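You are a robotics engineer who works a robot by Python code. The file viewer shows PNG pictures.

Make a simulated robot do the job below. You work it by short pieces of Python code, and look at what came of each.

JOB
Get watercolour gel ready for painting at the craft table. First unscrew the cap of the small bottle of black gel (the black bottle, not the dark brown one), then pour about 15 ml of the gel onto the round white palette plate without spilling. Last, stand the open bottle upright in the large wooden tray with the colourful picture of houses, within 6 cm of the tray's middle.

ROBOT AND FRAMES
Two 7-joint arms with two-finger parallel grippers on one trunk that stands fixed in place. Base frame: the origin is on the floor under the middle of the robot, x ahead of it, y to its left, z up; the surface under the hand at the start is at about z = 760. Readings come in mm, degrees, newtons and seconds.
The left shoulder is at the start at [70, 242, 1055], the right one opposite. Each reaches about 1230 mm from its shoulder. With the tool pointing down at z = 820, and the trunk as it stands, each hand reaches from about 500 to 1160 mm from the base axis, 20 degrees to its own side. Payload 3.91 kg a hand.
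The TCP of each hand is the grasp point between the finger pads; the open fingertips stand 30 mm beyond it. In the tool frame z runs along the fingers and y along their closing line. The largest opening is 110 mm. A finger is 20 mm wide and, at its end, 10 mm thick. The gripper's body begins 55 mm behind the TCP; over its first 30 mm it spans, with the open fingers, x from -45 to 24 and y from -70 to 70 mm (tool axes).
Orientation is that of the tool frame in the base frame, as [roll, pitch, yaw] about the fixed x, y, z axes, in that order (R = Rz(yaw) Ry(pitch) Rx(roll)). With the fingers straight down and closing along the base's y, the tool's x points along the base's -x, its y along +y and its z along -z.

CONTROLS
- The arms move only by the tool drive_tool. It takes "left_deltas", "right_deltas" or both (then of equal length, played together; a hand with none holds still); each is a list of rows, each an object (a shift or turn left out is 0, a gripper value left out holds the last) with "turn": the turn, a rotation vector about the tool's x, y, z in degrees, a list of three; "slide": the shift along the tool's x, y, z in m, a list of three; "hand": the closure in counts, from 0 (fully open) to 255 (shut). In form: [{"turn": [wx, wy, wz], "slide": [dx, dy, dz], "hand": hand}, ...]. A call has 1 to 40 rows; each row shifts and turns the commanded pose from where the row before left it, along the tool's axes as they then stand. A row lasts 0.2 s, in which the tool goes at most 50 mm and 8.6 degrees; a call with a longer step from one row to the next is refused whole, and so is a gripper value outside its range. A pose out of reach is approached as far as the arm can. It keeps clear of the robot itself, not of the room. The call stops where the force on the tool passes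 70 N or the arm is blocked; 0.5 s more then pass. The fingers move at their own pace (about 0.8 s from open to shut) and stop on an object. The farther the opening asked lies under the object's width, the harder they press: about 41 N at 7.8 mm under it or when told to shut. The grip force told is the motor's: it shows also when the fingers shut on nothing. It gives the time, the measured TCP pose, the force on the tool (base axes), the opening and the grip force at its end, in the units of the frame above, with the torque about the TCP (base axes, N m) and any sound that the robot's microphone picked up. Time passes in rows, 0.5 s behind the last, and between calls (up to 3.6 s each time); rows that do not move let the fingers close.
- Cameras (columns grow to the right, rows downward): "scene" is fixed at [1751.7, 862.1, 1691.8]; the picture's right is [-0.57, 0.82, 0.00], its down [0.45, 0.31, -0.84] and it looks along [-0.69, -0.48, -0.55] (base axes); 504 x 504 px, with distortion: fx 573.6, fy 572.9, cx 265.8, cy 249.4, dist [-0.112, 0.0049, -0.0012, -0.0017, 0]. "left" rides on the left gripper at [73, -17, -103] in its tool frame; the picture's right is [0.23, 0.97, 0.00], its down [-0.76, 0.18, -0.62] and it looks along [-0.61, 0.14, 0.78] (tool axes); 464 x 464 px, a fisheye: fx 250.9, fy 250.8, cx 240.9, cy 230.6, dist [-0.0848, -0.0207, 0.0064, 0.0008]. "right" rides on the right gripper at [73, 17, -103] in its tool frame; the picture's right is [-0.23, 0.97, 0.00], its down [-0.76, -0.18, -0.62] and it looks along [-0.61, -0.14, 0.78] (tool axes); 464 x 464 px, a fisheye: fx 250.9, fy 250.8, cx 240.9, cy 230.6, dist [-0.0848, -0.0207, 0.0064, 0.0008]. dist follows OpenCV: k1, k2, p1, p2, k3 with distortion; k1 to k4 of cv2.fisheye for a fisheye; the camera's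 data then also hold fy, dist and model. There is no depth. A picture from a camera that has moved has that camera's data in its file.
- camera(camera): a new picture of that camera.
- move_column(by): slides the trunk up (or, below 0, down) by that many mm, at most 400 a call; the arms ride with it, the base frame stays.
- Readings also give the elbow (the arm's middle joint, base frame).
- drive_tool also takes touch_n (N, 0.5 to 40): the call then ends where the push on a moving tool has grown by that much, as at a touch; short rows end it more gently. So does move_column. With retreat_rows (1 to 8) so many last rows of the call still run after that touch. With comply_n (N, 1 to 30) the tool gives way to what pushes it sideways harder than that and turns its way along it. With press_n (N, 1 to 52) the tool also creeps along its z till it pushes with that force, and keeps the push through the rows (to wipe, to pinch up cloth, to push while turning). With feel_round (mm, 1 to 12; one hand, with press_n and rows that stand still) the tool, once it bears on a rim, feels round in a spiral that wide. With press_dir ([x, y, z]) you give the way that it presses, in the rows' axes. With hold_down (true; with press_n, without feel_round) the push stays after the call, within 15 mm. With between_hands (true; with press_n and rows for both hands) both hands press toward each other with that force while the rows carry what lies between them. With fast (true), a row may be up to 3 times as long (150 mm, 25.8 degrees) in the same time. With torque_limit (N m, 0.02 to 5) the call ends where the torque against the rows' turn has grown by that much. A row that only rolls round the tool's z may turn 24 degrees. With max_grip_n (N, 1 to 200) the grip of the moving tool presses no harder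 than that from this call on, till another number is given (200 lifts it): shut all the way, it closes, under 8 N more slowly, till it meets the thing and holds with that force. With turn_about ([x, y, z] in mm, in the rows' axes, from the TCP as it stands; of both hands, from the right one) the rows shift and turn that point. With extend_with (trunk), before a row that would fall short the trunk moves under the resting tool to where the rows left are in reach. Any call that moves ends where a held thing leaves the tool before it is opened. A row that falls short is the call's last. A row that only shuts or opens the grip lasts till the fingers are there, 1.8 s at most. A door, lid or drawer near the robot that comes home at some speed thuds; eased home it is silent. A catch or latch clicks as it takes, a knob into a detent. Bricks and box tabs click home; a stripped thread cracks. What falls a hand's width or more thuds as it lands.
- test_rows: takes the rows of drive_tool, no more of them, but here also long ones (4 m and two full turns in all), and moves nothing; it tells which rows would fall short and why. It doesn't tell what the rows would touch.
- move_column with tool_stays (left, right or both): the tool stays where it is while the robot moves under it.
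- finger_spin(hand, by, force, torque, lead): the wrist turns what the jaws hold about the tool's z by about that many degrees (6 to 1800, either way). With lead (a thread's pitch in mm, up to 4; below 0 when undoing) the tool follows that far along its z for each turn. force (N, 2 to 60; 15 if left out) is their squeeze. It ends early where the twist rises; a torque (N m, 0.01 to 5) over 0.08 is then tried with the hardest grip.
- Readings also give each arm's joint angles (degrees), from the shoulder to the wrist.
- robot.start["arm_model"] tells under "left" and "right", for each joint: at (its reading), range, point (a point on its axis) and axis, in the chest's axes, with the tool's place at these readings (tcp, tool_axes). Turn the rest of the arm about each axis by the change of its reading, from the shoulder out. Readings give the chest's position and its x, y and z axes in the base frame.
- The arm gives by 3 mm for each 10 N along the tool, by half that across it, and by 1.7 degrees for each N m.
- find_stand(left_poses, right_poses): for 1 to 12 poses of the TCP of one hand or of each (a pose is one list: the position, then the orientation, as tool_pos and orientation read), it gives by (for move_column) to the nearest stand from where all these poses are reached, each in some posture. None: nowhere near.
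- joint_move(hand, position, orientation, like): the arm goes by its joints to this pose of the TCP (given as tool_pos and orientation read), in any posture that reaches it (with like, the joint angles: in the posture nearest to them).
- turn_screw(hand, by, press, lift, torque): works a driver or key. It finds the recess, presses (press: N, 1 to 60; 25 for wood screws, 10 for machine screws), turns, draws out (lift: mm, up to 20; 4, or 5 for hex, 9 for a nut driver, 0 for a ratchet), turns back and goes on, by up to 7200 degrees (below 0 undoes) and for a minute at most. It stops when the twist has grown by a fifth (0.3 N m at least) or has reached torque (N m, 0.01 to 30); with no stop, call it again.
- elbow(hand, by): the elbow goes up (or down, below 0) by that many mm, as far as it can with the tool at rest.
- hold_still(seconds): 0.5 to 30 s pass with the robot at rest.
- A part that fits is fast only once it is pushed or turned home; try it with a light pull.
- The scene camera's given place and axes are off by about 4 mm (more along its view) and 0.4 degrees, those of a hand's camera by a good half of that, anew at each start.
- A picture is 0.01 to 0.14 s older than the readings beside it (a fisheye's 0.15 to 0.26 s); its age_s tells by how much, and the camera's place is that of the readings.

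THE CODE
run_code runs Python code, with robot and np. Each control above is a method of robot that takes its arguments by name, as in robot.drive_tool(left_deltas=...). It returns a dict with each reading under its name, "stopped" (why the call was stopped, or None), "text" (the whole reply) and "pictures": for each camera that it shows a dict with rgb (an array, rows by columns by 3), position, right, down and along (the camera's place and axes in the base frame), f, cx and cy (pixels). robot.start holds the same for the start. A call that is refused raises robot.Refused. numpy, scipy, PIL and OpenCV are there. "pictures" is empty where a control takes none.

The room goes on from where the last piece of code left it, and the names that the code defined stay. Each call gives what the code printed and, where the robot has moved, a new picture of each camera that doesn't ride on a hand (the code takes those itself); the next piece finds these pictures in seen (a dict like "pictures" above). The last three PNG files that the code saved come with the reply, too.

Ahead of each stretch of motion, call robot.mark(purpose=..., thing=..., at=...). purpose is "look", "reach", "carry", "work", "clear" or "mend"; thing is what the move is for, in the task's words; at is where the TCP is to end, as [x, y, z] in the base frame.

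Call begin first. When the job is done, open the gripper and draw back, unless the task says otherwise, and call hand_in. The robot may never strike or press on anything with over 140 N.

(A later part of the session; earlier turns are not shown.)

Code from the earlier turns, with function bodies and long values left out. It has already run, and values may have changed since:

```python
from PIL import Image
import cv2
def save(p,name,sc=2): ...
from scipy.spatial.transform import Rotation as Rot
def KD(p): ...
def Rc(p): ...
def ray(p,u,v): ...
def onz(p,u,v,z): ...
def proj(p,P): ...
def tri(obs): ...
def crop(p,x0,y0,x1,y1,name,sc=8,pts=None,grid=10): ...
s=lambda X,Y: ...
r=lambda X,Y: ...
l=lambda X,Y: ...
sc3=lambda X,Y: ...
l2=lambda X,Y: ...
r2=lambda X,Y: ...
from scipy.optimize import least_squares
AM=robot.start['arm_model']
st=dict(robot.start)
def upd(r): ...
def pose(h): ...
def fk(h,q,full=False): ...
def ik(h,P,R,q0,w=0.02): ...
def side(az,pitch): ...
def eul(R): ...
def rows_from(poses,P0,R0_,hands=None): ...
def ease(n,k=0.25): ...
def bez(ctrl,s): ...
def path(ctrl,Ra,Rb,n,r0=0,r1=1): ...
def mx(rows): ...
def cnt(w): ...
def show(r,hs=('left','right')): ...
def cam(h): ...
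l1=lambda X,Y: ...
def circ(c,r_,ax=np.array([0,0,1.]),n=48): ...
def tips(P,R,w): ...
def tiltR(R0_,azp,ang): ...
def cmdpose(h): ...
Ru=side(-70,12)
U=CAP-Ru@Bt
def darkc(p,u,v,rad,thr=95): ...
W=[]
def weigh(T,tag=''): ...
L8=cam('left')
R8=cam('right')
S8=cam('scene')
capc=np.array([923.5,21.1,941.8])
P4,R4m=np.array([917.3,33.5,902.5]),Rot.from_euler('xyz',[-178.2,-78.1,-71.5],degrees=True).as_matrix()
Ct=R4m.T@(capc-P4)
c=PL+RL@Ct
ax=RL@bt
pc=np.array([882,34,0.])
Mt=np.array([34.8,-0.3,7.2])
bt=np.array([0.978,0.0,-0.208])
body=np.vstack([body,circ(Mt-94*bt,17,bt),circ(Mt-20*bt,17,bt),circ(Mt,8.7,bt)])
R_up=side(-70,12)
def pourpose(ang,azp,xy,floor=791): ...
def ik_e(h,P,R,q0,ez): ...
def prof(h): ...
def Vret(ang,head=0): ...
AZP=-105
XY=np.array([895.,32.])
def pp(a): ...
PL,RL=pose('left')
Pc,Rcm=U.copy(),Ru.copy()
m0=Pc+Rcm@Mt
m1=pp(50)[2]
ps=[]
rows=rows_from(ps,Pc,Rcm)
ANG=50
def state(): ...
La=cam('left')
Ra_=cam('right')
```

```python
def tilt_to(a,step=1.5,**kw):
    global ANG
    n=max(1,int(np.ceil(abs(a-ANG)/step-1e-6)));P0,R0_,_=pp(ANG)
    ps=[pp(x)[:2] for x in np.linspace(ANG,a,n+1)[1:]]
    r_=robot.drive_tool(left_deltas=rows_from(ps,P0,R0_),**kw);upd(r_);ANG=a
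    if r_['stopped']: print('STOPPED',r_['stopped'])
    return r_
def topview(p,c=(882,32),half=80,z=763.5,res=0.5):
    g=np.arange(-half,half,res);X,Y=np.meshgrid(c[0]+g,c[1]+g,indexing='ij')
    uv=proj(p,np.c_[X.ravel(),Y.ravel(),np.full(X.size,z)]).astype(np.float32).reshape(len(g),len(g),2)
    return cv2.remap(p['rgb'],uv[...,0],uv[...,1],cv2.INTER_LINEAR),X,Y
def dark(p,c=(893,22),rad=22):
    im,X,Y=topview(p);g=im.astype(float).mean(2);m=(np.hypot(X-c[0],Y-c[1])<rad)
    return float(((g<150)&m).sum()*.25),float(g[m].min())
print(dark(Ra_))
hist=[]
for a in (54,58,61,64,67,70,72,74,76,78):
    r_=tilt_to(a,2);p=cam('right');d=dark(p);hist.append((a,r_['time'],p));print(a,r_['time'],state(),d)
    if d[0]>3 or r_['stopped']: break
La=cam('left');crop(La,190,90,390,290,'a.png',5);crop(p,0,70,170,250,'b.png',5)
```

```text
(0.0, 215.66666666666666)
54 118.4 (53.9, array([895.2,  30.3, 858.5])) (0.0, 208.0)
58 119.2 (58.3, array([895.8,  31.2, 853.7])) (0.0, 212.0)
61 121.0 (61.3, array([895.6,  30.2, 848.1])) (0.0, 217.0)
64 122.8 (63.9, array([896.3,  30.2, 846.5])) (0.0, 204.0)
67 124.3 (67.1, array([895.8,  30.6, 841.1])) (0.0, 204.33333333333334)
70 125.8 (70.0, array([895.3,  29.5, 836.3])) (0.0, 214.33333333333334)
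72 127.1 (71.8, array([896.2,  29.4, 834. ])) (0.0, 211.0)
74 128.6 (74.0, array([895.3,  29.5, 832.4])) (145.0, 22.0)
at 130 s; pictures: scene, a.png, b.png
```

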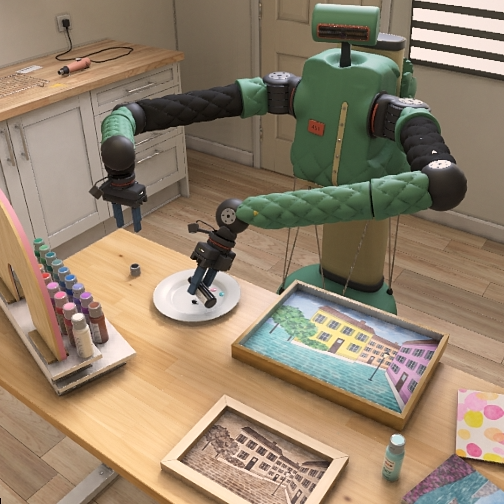

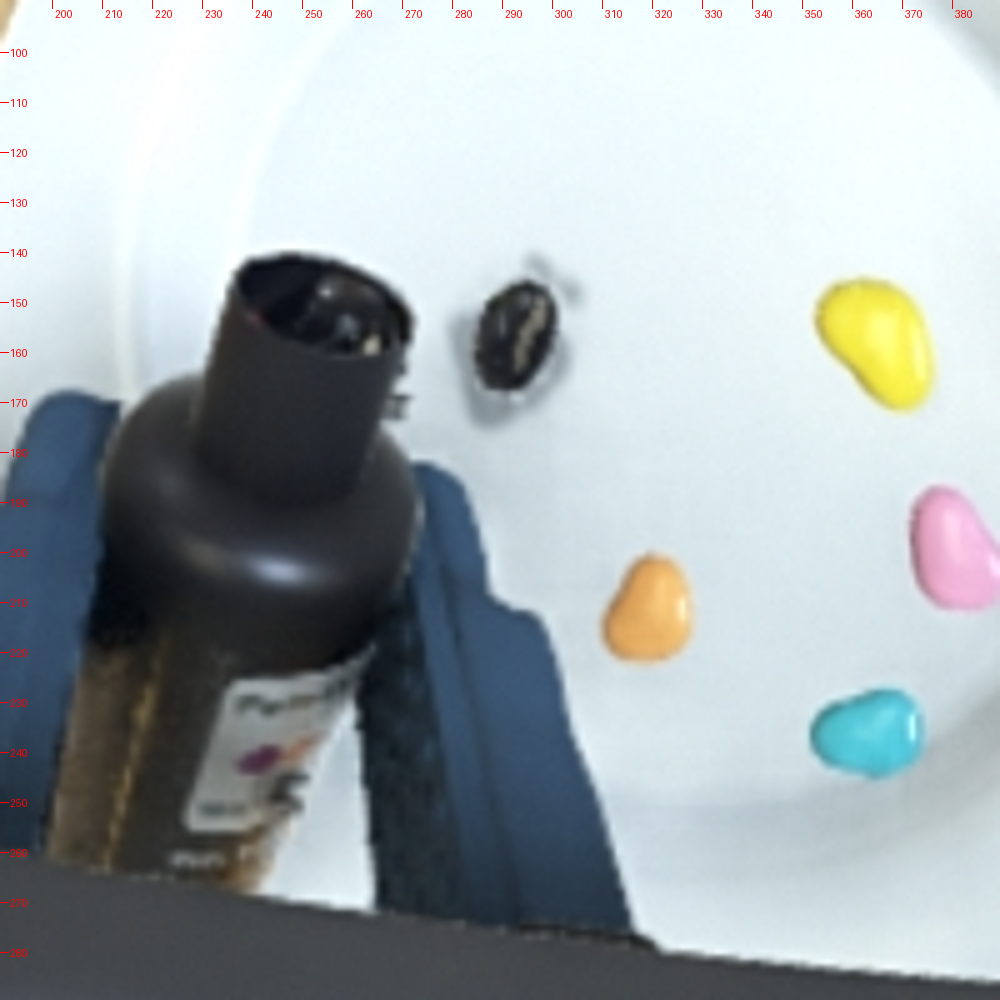

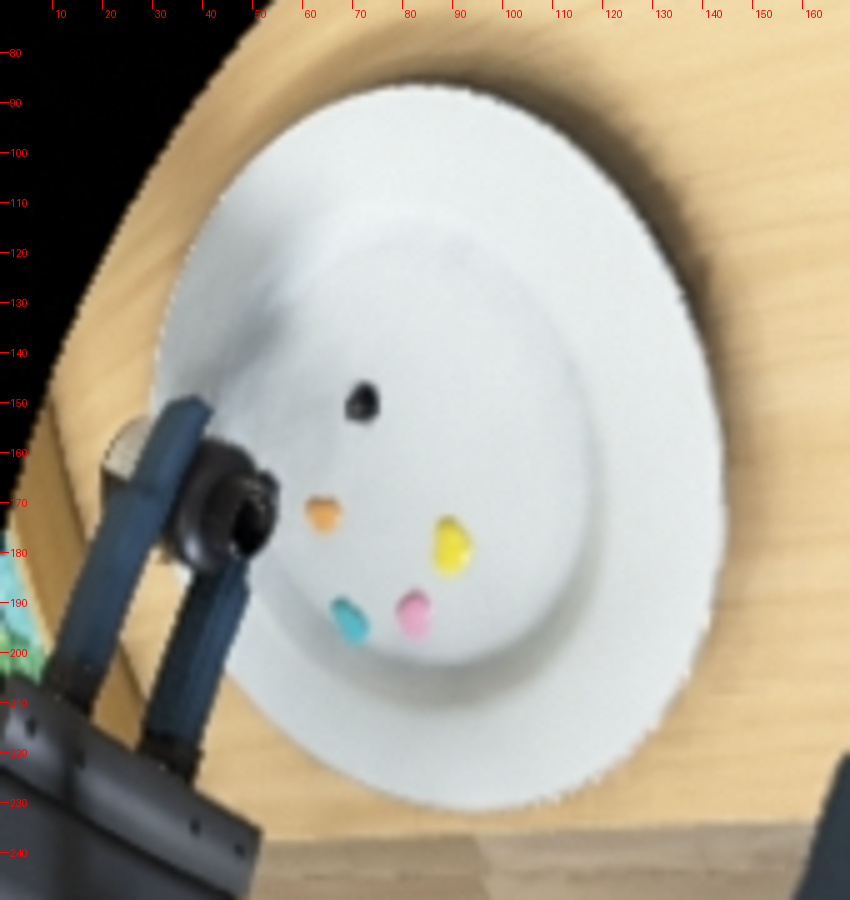

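```python
def area(p,c=(895,25),rad=45,thr=110):
    from scipy import ndimage as nd
    im,X,Y=topview(p);g=im.astype(float).max(2);m=(g<thr)&(np.hypot(X-c[0],Y-c[1])<rad)
    m=nd.binary_fill_holes(m);lab,n=nd.label(m)
    if n==0: return 0
    d=np.hypot(X-c[0],Y-c[1]);best=min(range(1,n+1),key=lambda i:d[lab==i].min()-0.001*(lab==i).sum());k=lab==best
    return round(float(k.sum()*.25)),round(float(X[k].mean()),1),round(float(Y[k].mean()),1)
ims=[]
def snap():
    a=cam('left');b=cam('right');ims.append((a,b));return a,b
def sheet(lst,name='a.png'):
    cols=[]
    for a,b in lst:
        A=Image.fromarray(a['rgb'][90:270,200:380]).resize((450,450),Image.BICUBIC);Bm=Image.fromarray(b['rgb'][110:210,20:120]).resize((450,450),Image.BICUBIC)
        cols.append(np.vstack([np.array(A),np.array(Bm)]))
    Image.fromarray(np.hstack(cols)).save(name)
for i in range(3):
    a,b=snap();print(area(a),area(b))
    if area(b)[0]>1500: break
    if i<2: weigh(3,'74')
sheet(ims[-3:])
```

```text
(442, 900.1, 42.5) (471, 896.7, 38.6)
('74', 3, 138.2, [-0.2, 0.15, -0.73], [-0.03, -0.03, -0.04]) [-0.01, 0.01, 0.03]
(1059, 910.7, 45.7) (605, 897.4, 39.5)
('74', 3, 142.6, [0.0, -0.02, -0.73], [-0.19, 0.08, -0.14]) [0.0, -0.01, 0.0]
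(1126, 910.1, 45.6) (674, 897.6, 39.9)
at 144 s; pictures: scene, a.png
```

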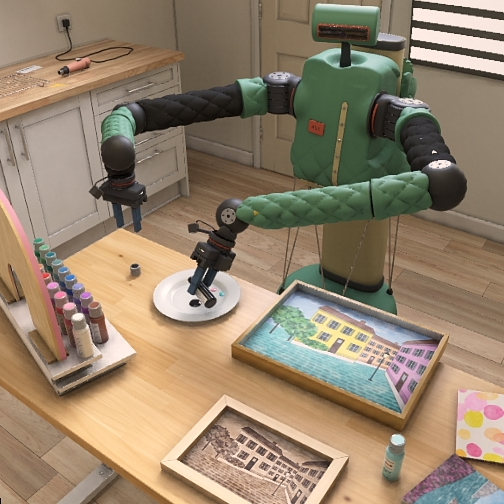

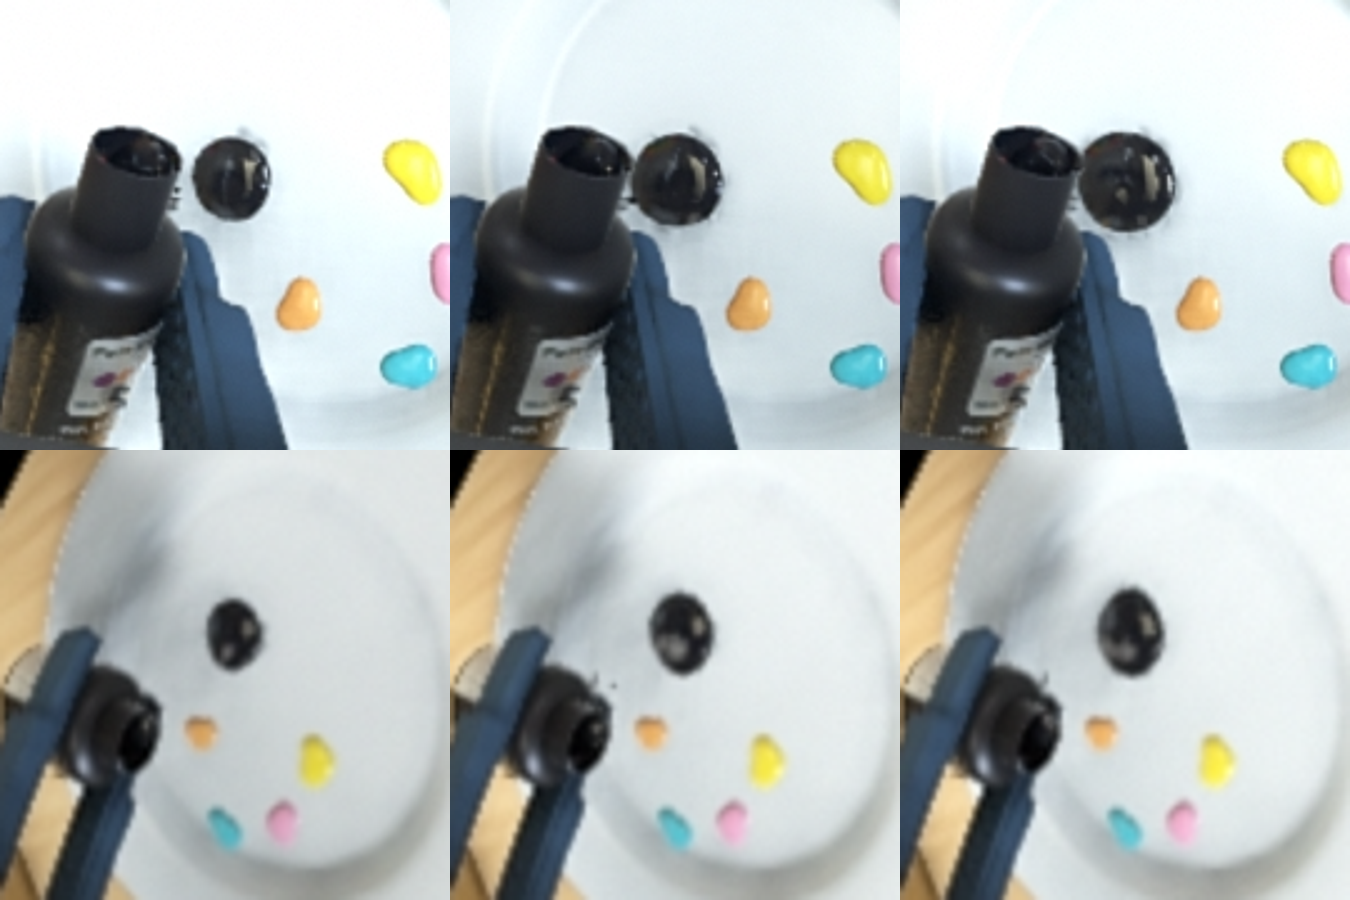

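```python
weigh(30,'74')
a,b=snap();print(area(b));Sx=cam('scene')
crop(a,220,120,330,270,'a.png',8);crop(b,15,125,105,205,'b.png',12);crop(Sx,175,265,235,320,'c.png',16)
```

```text
('74', 30, 178.1, [0.03, 0.03, -0.66], [0.06, -0.01, -0.01]) [-0.04, 0.04, 0.06]
(825, 898.9, 41.5)
at 178 s; pictures: scene, a.png, b.png, c.png
```

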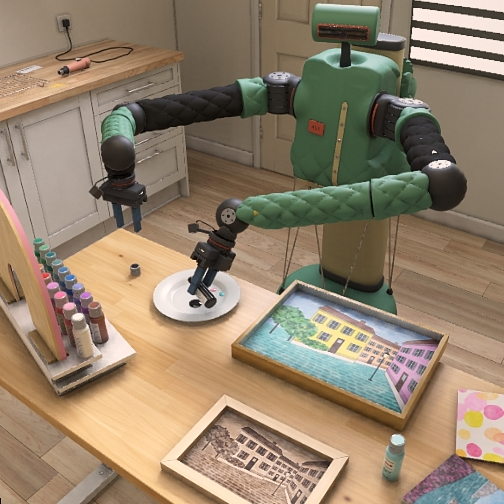

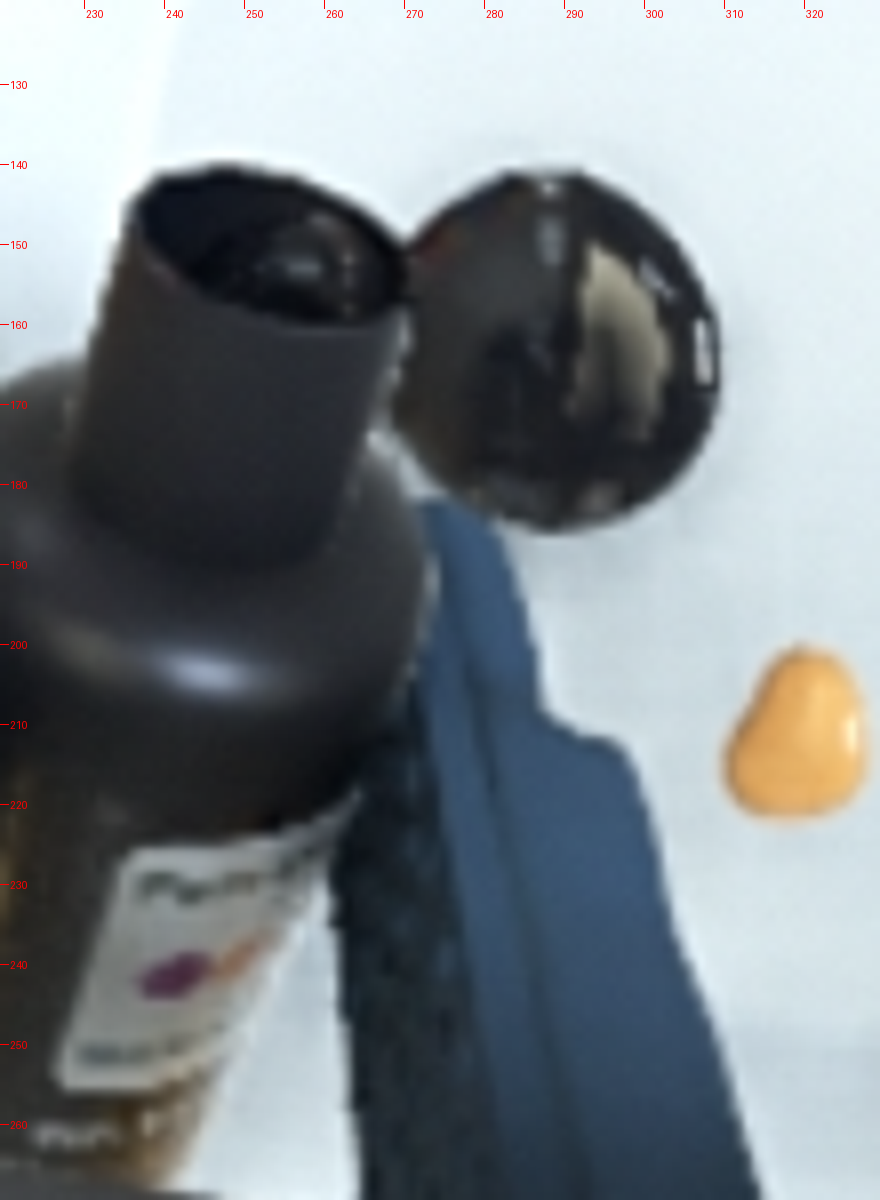

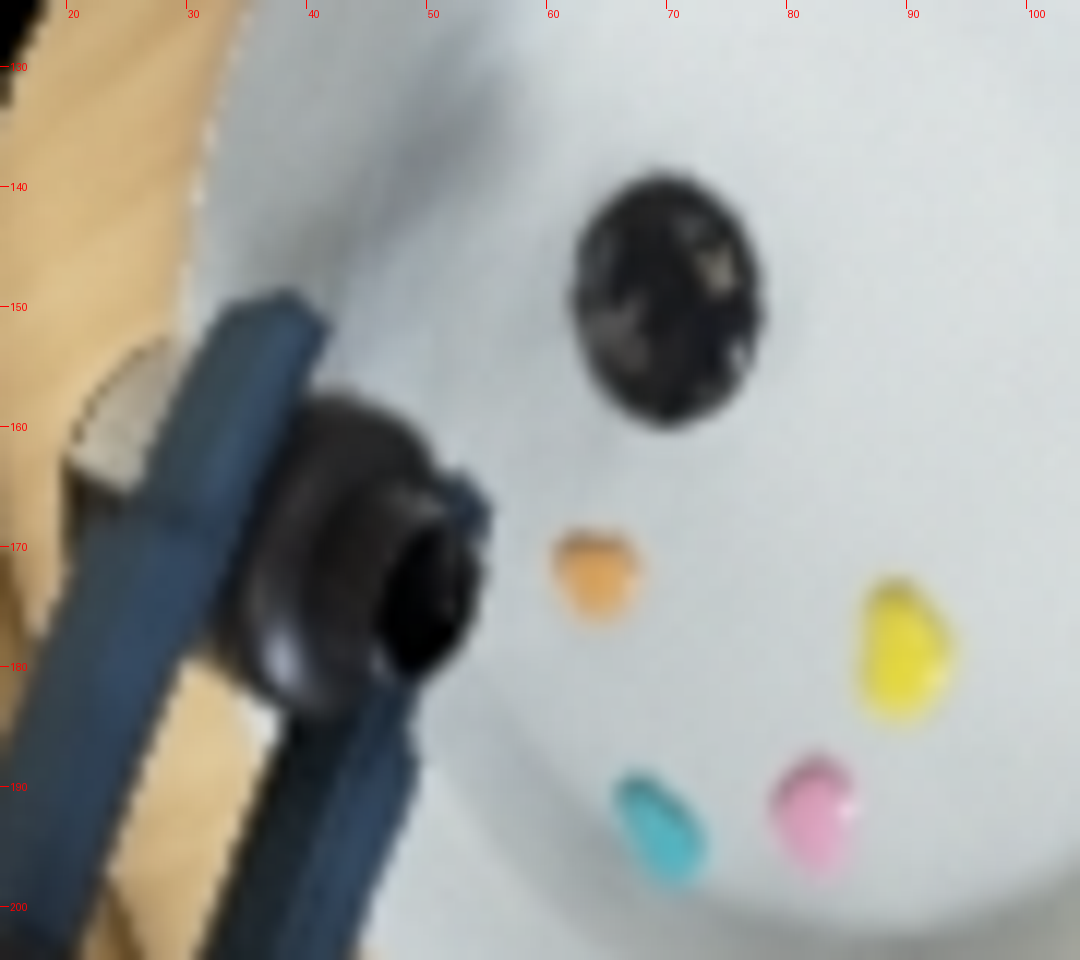

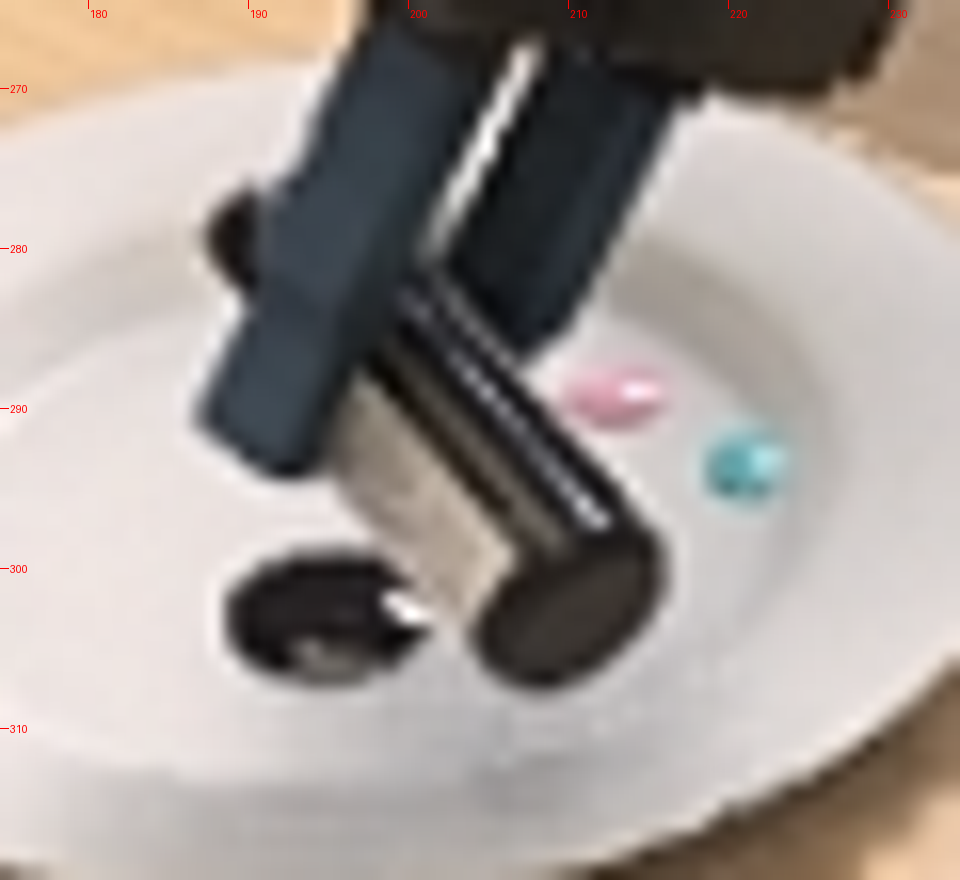

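```python
weigh(30,'74');weigh(30,'74')
a,b=snap();print(area(b));P74=(a,b,cam('scene'))
r_=tilt_to(78.5,1.0);print(r_['time'],state())
for i in range(4):
    a,b=snap();print(area(b))
    if area(b)[0]>2600: break
    if i<3: weigh(3,'78.5')
sheet(ims[-3:])
```

```text
('74', 30, 208.1, [0.02, 0.0, -0.67], [-0.01, -0.03, 0.06]) [0.01, 0.02, 0.0]
('74', 30, 238.1, [-0.01, 0.01, -0.65], [0.04, 0.02, -0.01]) [0.0, 0.03, -0.03]
(837, 898.6, 41.5)
239.5 (78.9, array([895.4,  29.4, 823.5]))
(1200, 898.4, 40.3)
('78.5', 3, 243.9, [0.0, -0.03, -0.61], [0.04, -0.07, 0.08]) [0.0, 0.0, -0.01]
(1637, 897.3, 35.2)
('78.5', 3, 248.4, [-0.05, 0.11, -0.66], [0.12, 0.02, 0.02]) [-0.03, 0.01, 0.03]
(1881, 896.9, 34.4)
('78.5', 3, 252.8, [-0.03, 0.05, -0.52], [-0.14, -0.04, -0.1]) [-0.04, 0.06, 0.0]
(2063, 896.9, 34.2)
at 254 s; pictures: scene, a.png
```

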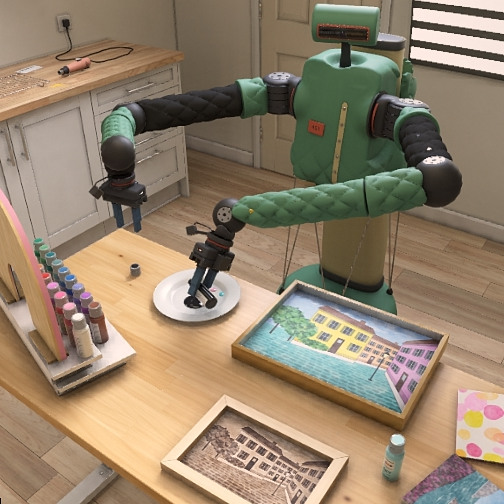

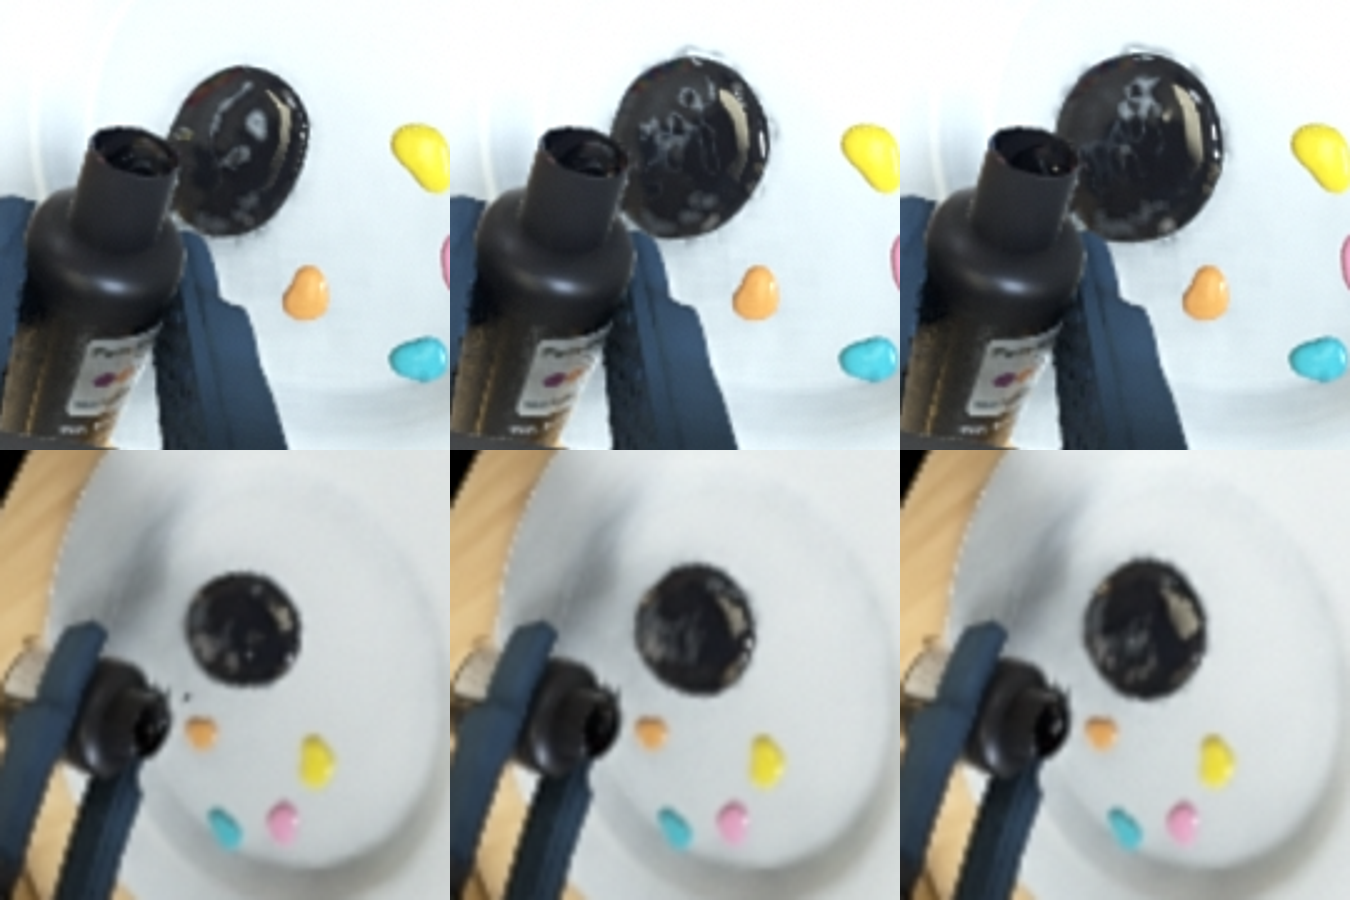

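```python
weigh(15,'78.5');a,b=snap();print(area(b))
if area(b)[0]<2700:
    weigh(30,'78.5s');a,b=snap();print(area(b))
    weigh(30,'78.5s');a,b=snap();print(area(b))
Sx=cam('scene');P78=(a,b,Sx)
crop(a,220,90,350,220,'a.png',7);crop(b,15,115,105,205,'b.png',10);crop(Sx,170,275,230,325,'c.png',16)
```

```text
('78.5', 15, 273.3, [0.0, -0.02, -0.59], [-0.01, 0.01, 0.03]) [-0.03, -0.02, -0.01]
(2525, 896.7, 34.6)
('78.5s', 30, 304.7, [0.06, 0.01, -0.63], [-0.01, 0.01, 0.0]) [0.01, 0.0, 0.03]
(2596, 896.8, 34.5)
('78.5s', 30, 334.7, [-0.07, 0.04, -0.66], [0.0, -0.01, 0.0]) [-0.02, 0.01, -0.01]
(2539, 896.7, 34.5)
at 335 s; pictures: scene, a.png, b.png, c.png
```

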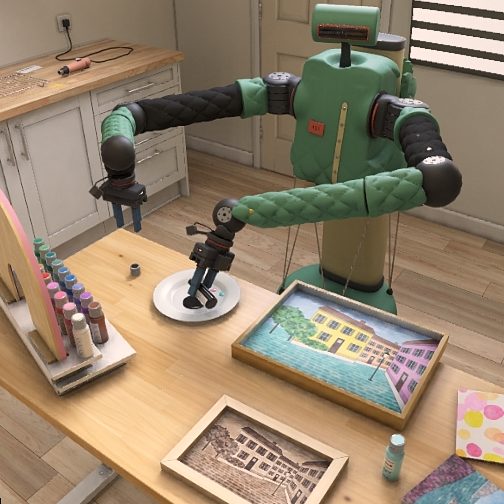

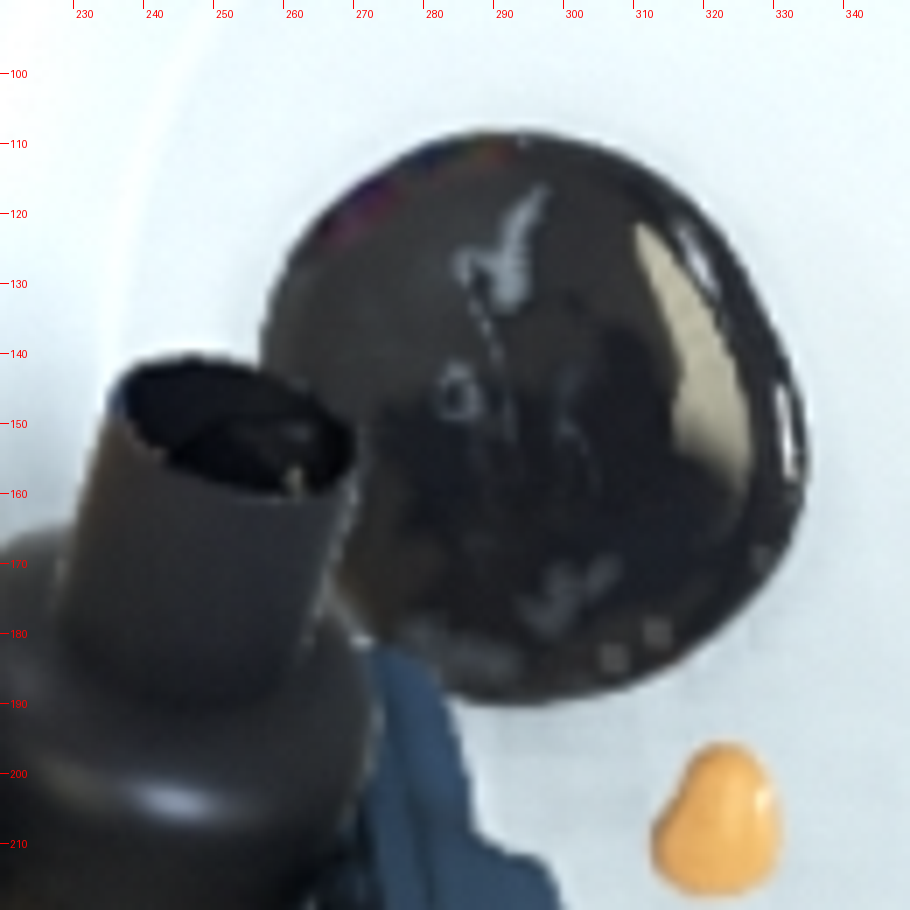

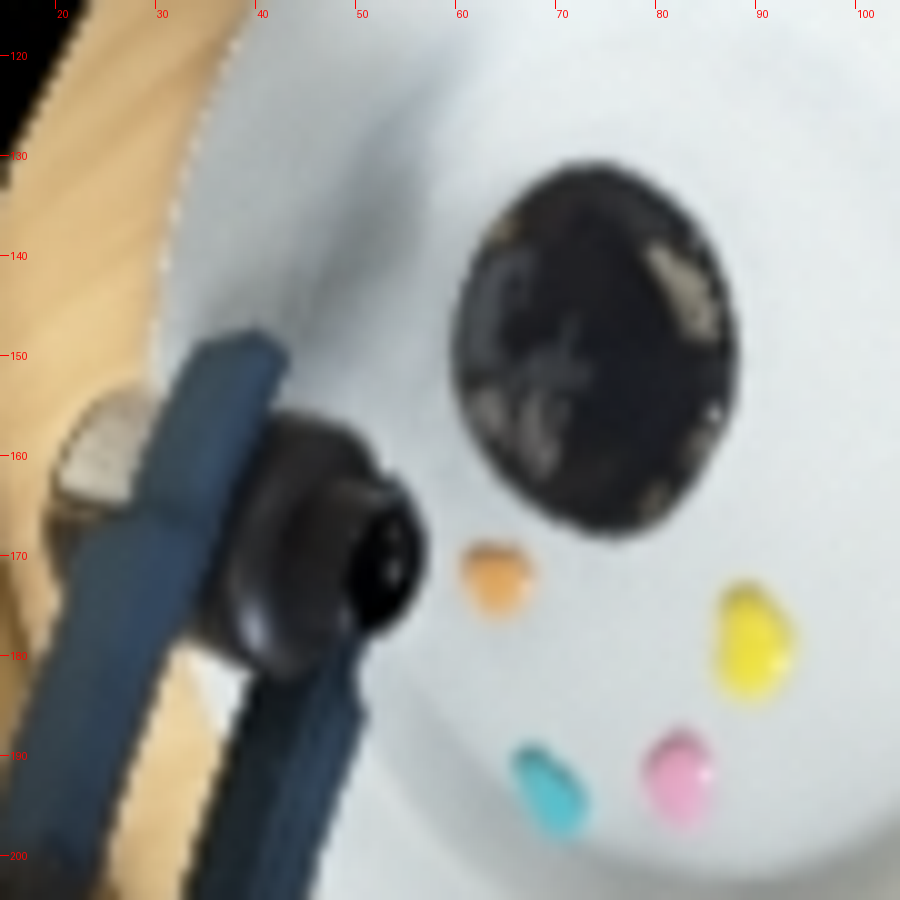

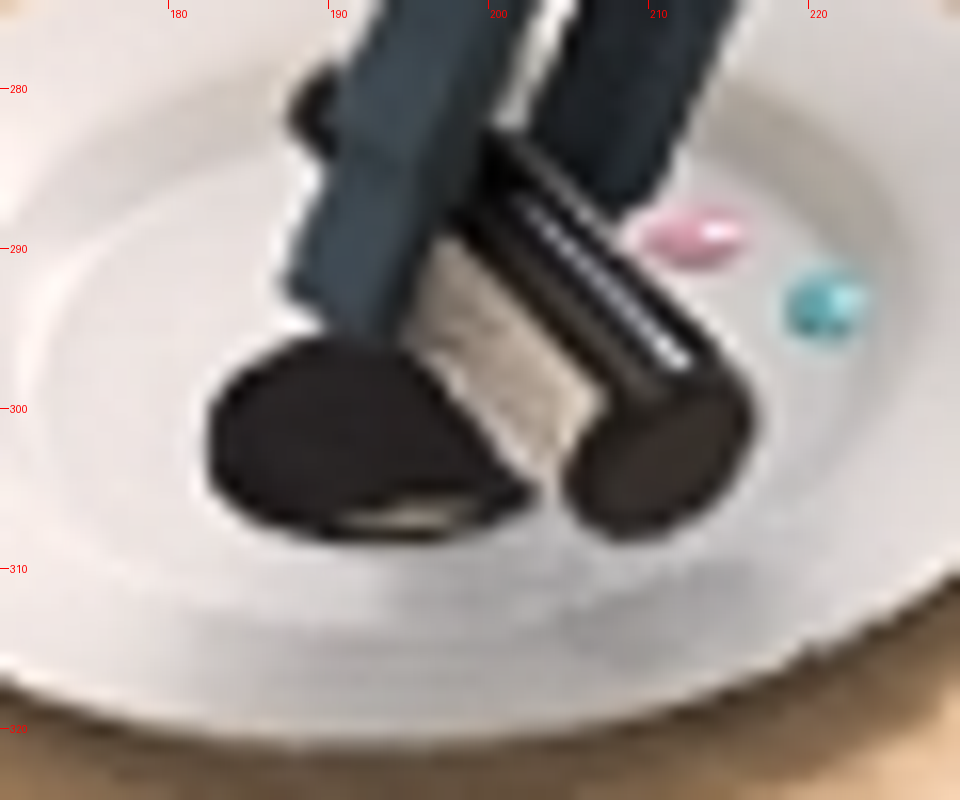

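```python
import time
t0=time.time()
for i in range(6): weigh(30,'78.5s')
print(time.time()-t0)
def stat(tag):
    w=[(T,f[2]) for g,T,_,f,_ in W if g in tag];T=sum(x for x,_ in w);return round(sum(x*f for x,f in w)/T,4),round(sig*np.sqrt(30/T),4)
z=[x for g,T,_,f,fr in W if T==30 for x in (f[0],f[1],*fr)];sig=np.sqrt(np.mean(np.square(z)));print('sig',sig,'means',np.mean([[f[0],f[1],*fr] for g,T,_,f,fr in W if T==30],0))
print(stat(['full']),stat(['74']),stat(['78.5s','78.5']))
a,b=snap();print(area(b))
```

```text
('78.5s', 30, 364.7, [0.03, 0.03, -0.71], [0.01, 0.0, -0.01]) [-0.04, 0.01, 0.01]
('78.5s', 30, 394.7, [0.01, 0.06, -0.65], [0.0, -0.01, -0.02]) [0.0, 0.02, -0.02]
('78.5s', 30, 424.7, [0.04, 0.01, -0.7], [-0.01, 0.01, -0.04]) [-0.06, -0.01, -0.01]
('78.5s', 30, 454.7, [0.01, 0.01, -0.72], [0.02, 0.03, 0.01]) [-0.01, 0.01, 0.01]
('78.5s', 30, 484.7, [0.01, 0.02, -0.71], [0.04, -0.06, 0.02]) [-0.03, 0.01, 0.02]
('78.5s', 30, 514.7, [-0.01, -0.04, -0.72], [-0.02, -0.01, -0.05]) [-0.04, 0.0, 0.04]
259.7310063838959
sig 0.028010986855435578 means [ 0.01        0.01384615  0.00692308 -0.00615385 -0.00769231]
(-0.695, np.float64(0.0198)) (-0.6644, np.float64(0.0157)) (-0.6789, np.float64(0.0094))
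(2570, 896.0, 34.6)
at 515 s; pictures: scene
```

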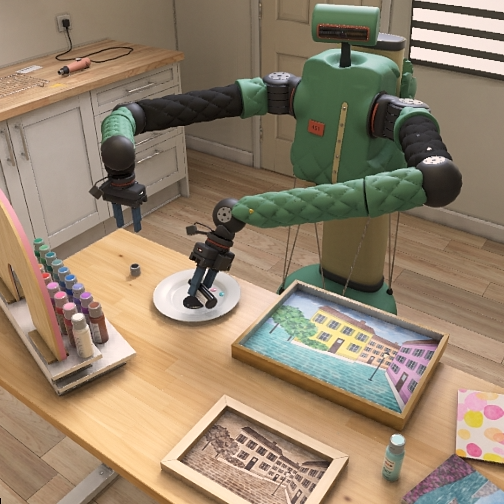

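```python
def avg(h,n=4):
    ps=[cam(h) for i in range(n)];p=dict(ps[-1]);p['rgb']=np.mean([x['rgb'].astype(np.float32) for x in ps],0);return p
def enh(p,g=2.2):
    q=dict(p);q['rgb']=np.clip(255*(np.asarray(p['rgb'],float)*g/255)**0.9,0,255).astype(np.uint8);return q
A78={h:avg(h,3) for h in('left','right','scene')}
crop(enh(A78['left']),245,100,345,200,'a.png',11)
crop(enh(A78['right']),52,125,97,175,'b.png',20,grid=5)
crop(enh(A78['scene']),178,290,208,314,'c.png',30,grid=5)
for h in A78: print(h,A78[h]['position'])
```

```text
left [842.9   1.4 925.7]
right [ 955.8 -198.9 1030.4]
scene [1751.7  862.1 1691.8]
at 515 s; pictures: a.png, b.png, c.png
```

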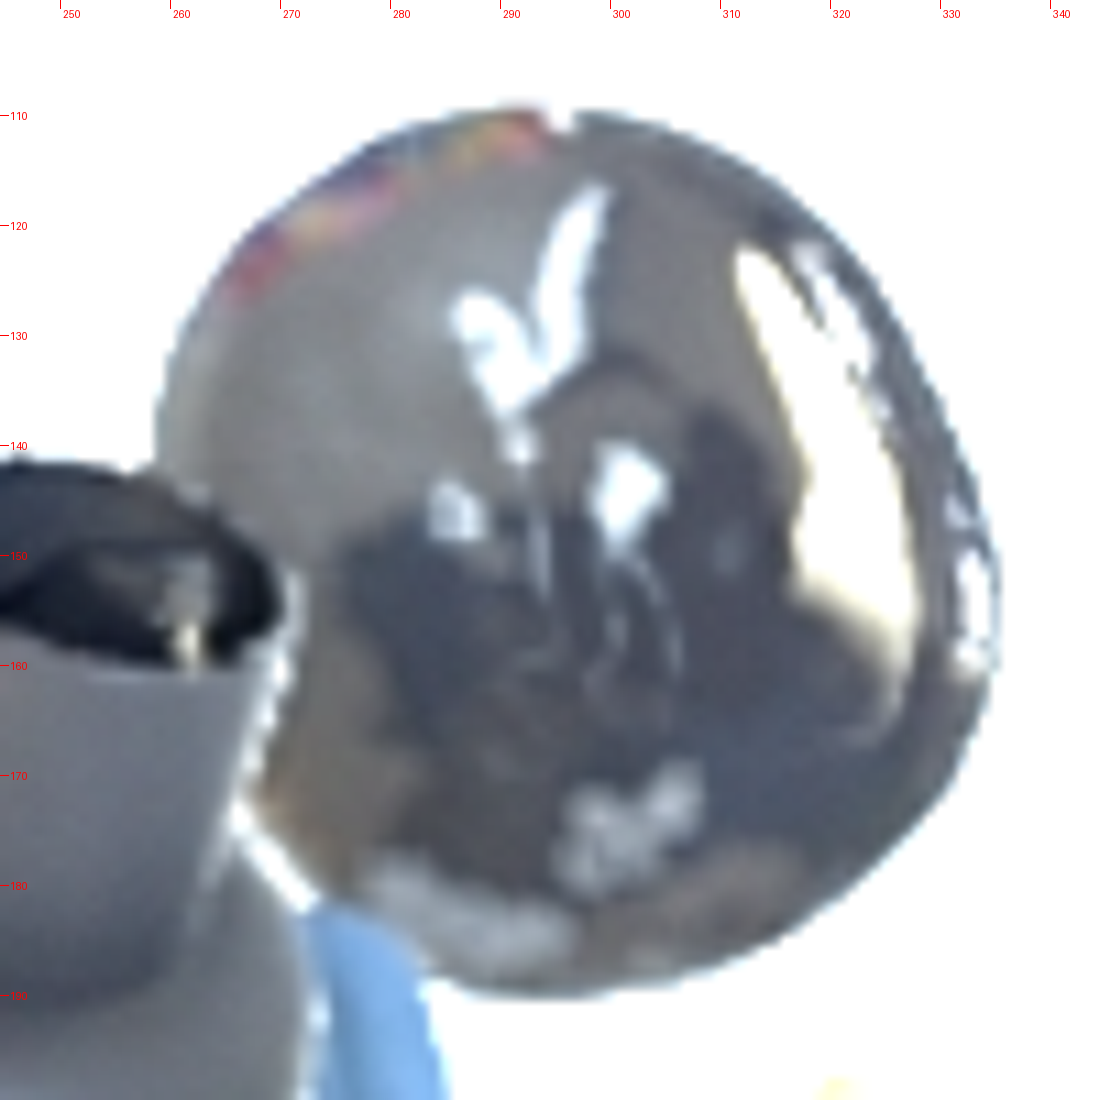

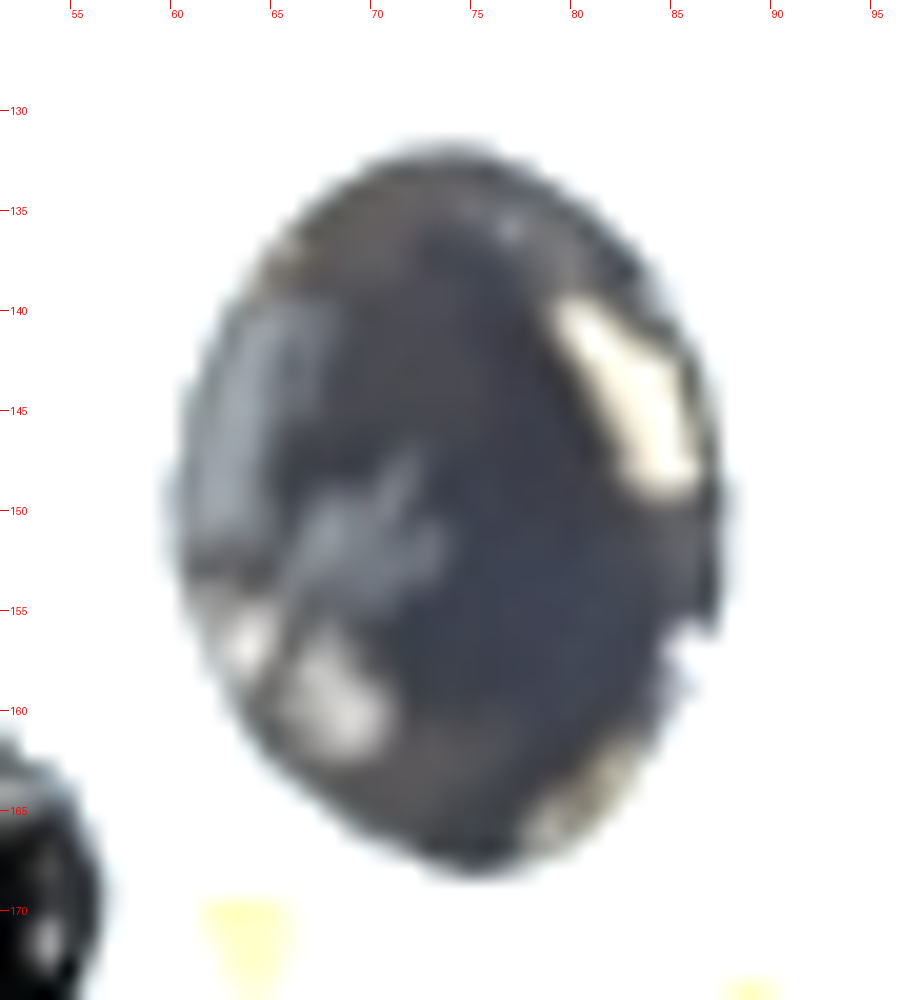

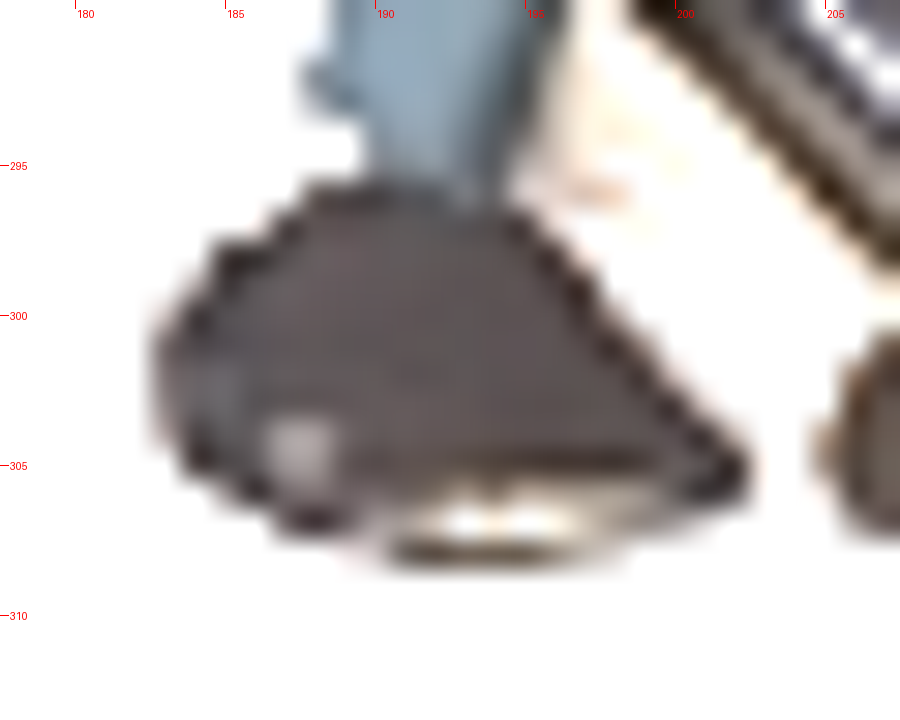

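```python
r_=tilt_to(80.5,0.7);print(r_['time'],state())
for T in (5,10,15,30,30,30):
    weigh(T,'80.5');b=cam('right');print(area(b,rad=55))
    if area(b,rad=55)[0]>4600: break
A80={h:avg(h,2) for h in('left','right','scene')}
crop(enh(A80['left']),235,80,365,210,'a.png',8)
crop(enh(A80['right']),42,115,107,185,'b.png',14,grid=5)
for hd in(0,3,5,7): print(hd,[(a,round(float(Vret(a,hd)),1)) for a in (70,72,74,78.9,80.8,82,83,84,85)])
```

```text
516.4 (80.6, array([896.7,  29.9, 822.2]))
('80.5', 5, 521.4, [-0.06, -0.09, -0.76], [0.08, 0.08, 0.16]) [-0.01, 0.02, 0.01]
(2502, 897.4, 36.9)
('80.5', 10, 531.4, [-0.03, 0.02, -0.64], [-0.07, 0.01, 0.02]) [-0.04, 0.0, 0.0]
(2533, 897.4, 36.9)
('80.5', 15, 546.4, [0.01, 0.03, -0.67], [0.05, 0.01, 0.02]) [-0.01, 0.01, 0.01]
(2531, 897.3, 36.9)
('80.5', 30, 576.4, [0.01, 0.02, -0.66], [-0.01, -0.02, -0.02]) [-0.01, 0.0, 0.04]
(2522, 897.1, 36.9)
('80.5', 30, 606.4, [-0.02, -0.03, -0.71], [-0.04, -0.01, 0.0]) [0.01, 0.03, 0.0]
(2532, 896.9, 36.9)
('80.5', 30, 636.4, [0.05, 0.01, -0.65], [-0.01, 0.08, 0.0]) [-0.01, -0.03, 0.0]
(2563, 896.8, 37.0)
0 [(70, 48.9), (72, 46.9), (74, 44.3), (78.9, 35.1), (80.8, 30.9), (82, 28.2), (83, 25.9), (84, 23.7), (85, 21.4)]
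3 [(70, 52.8), (72, 51.3), (74, 49.5), (78.9, 42.2), (80.8, 38.2), (82, 35.6), (83, 33.4), (84, 31.1), (85, 28.8)]
5 [(70, 55.0), (72, 53.9), (74, 52.4), (78.9, 46.6), (80.8, 43.0), (82, 40.5), (83, 38.3), (84, 36.1), (85, 33.9)]
7 [(70, 56.8), (72, 56.0), (74, 54.9), (78.9, 50.5), (80.8, 47.5), (82, 45.2), (83, 43.2), (84, 41.1), (85, 38.9)]
at 636 s; pictures: scene, a.png, b.png
```

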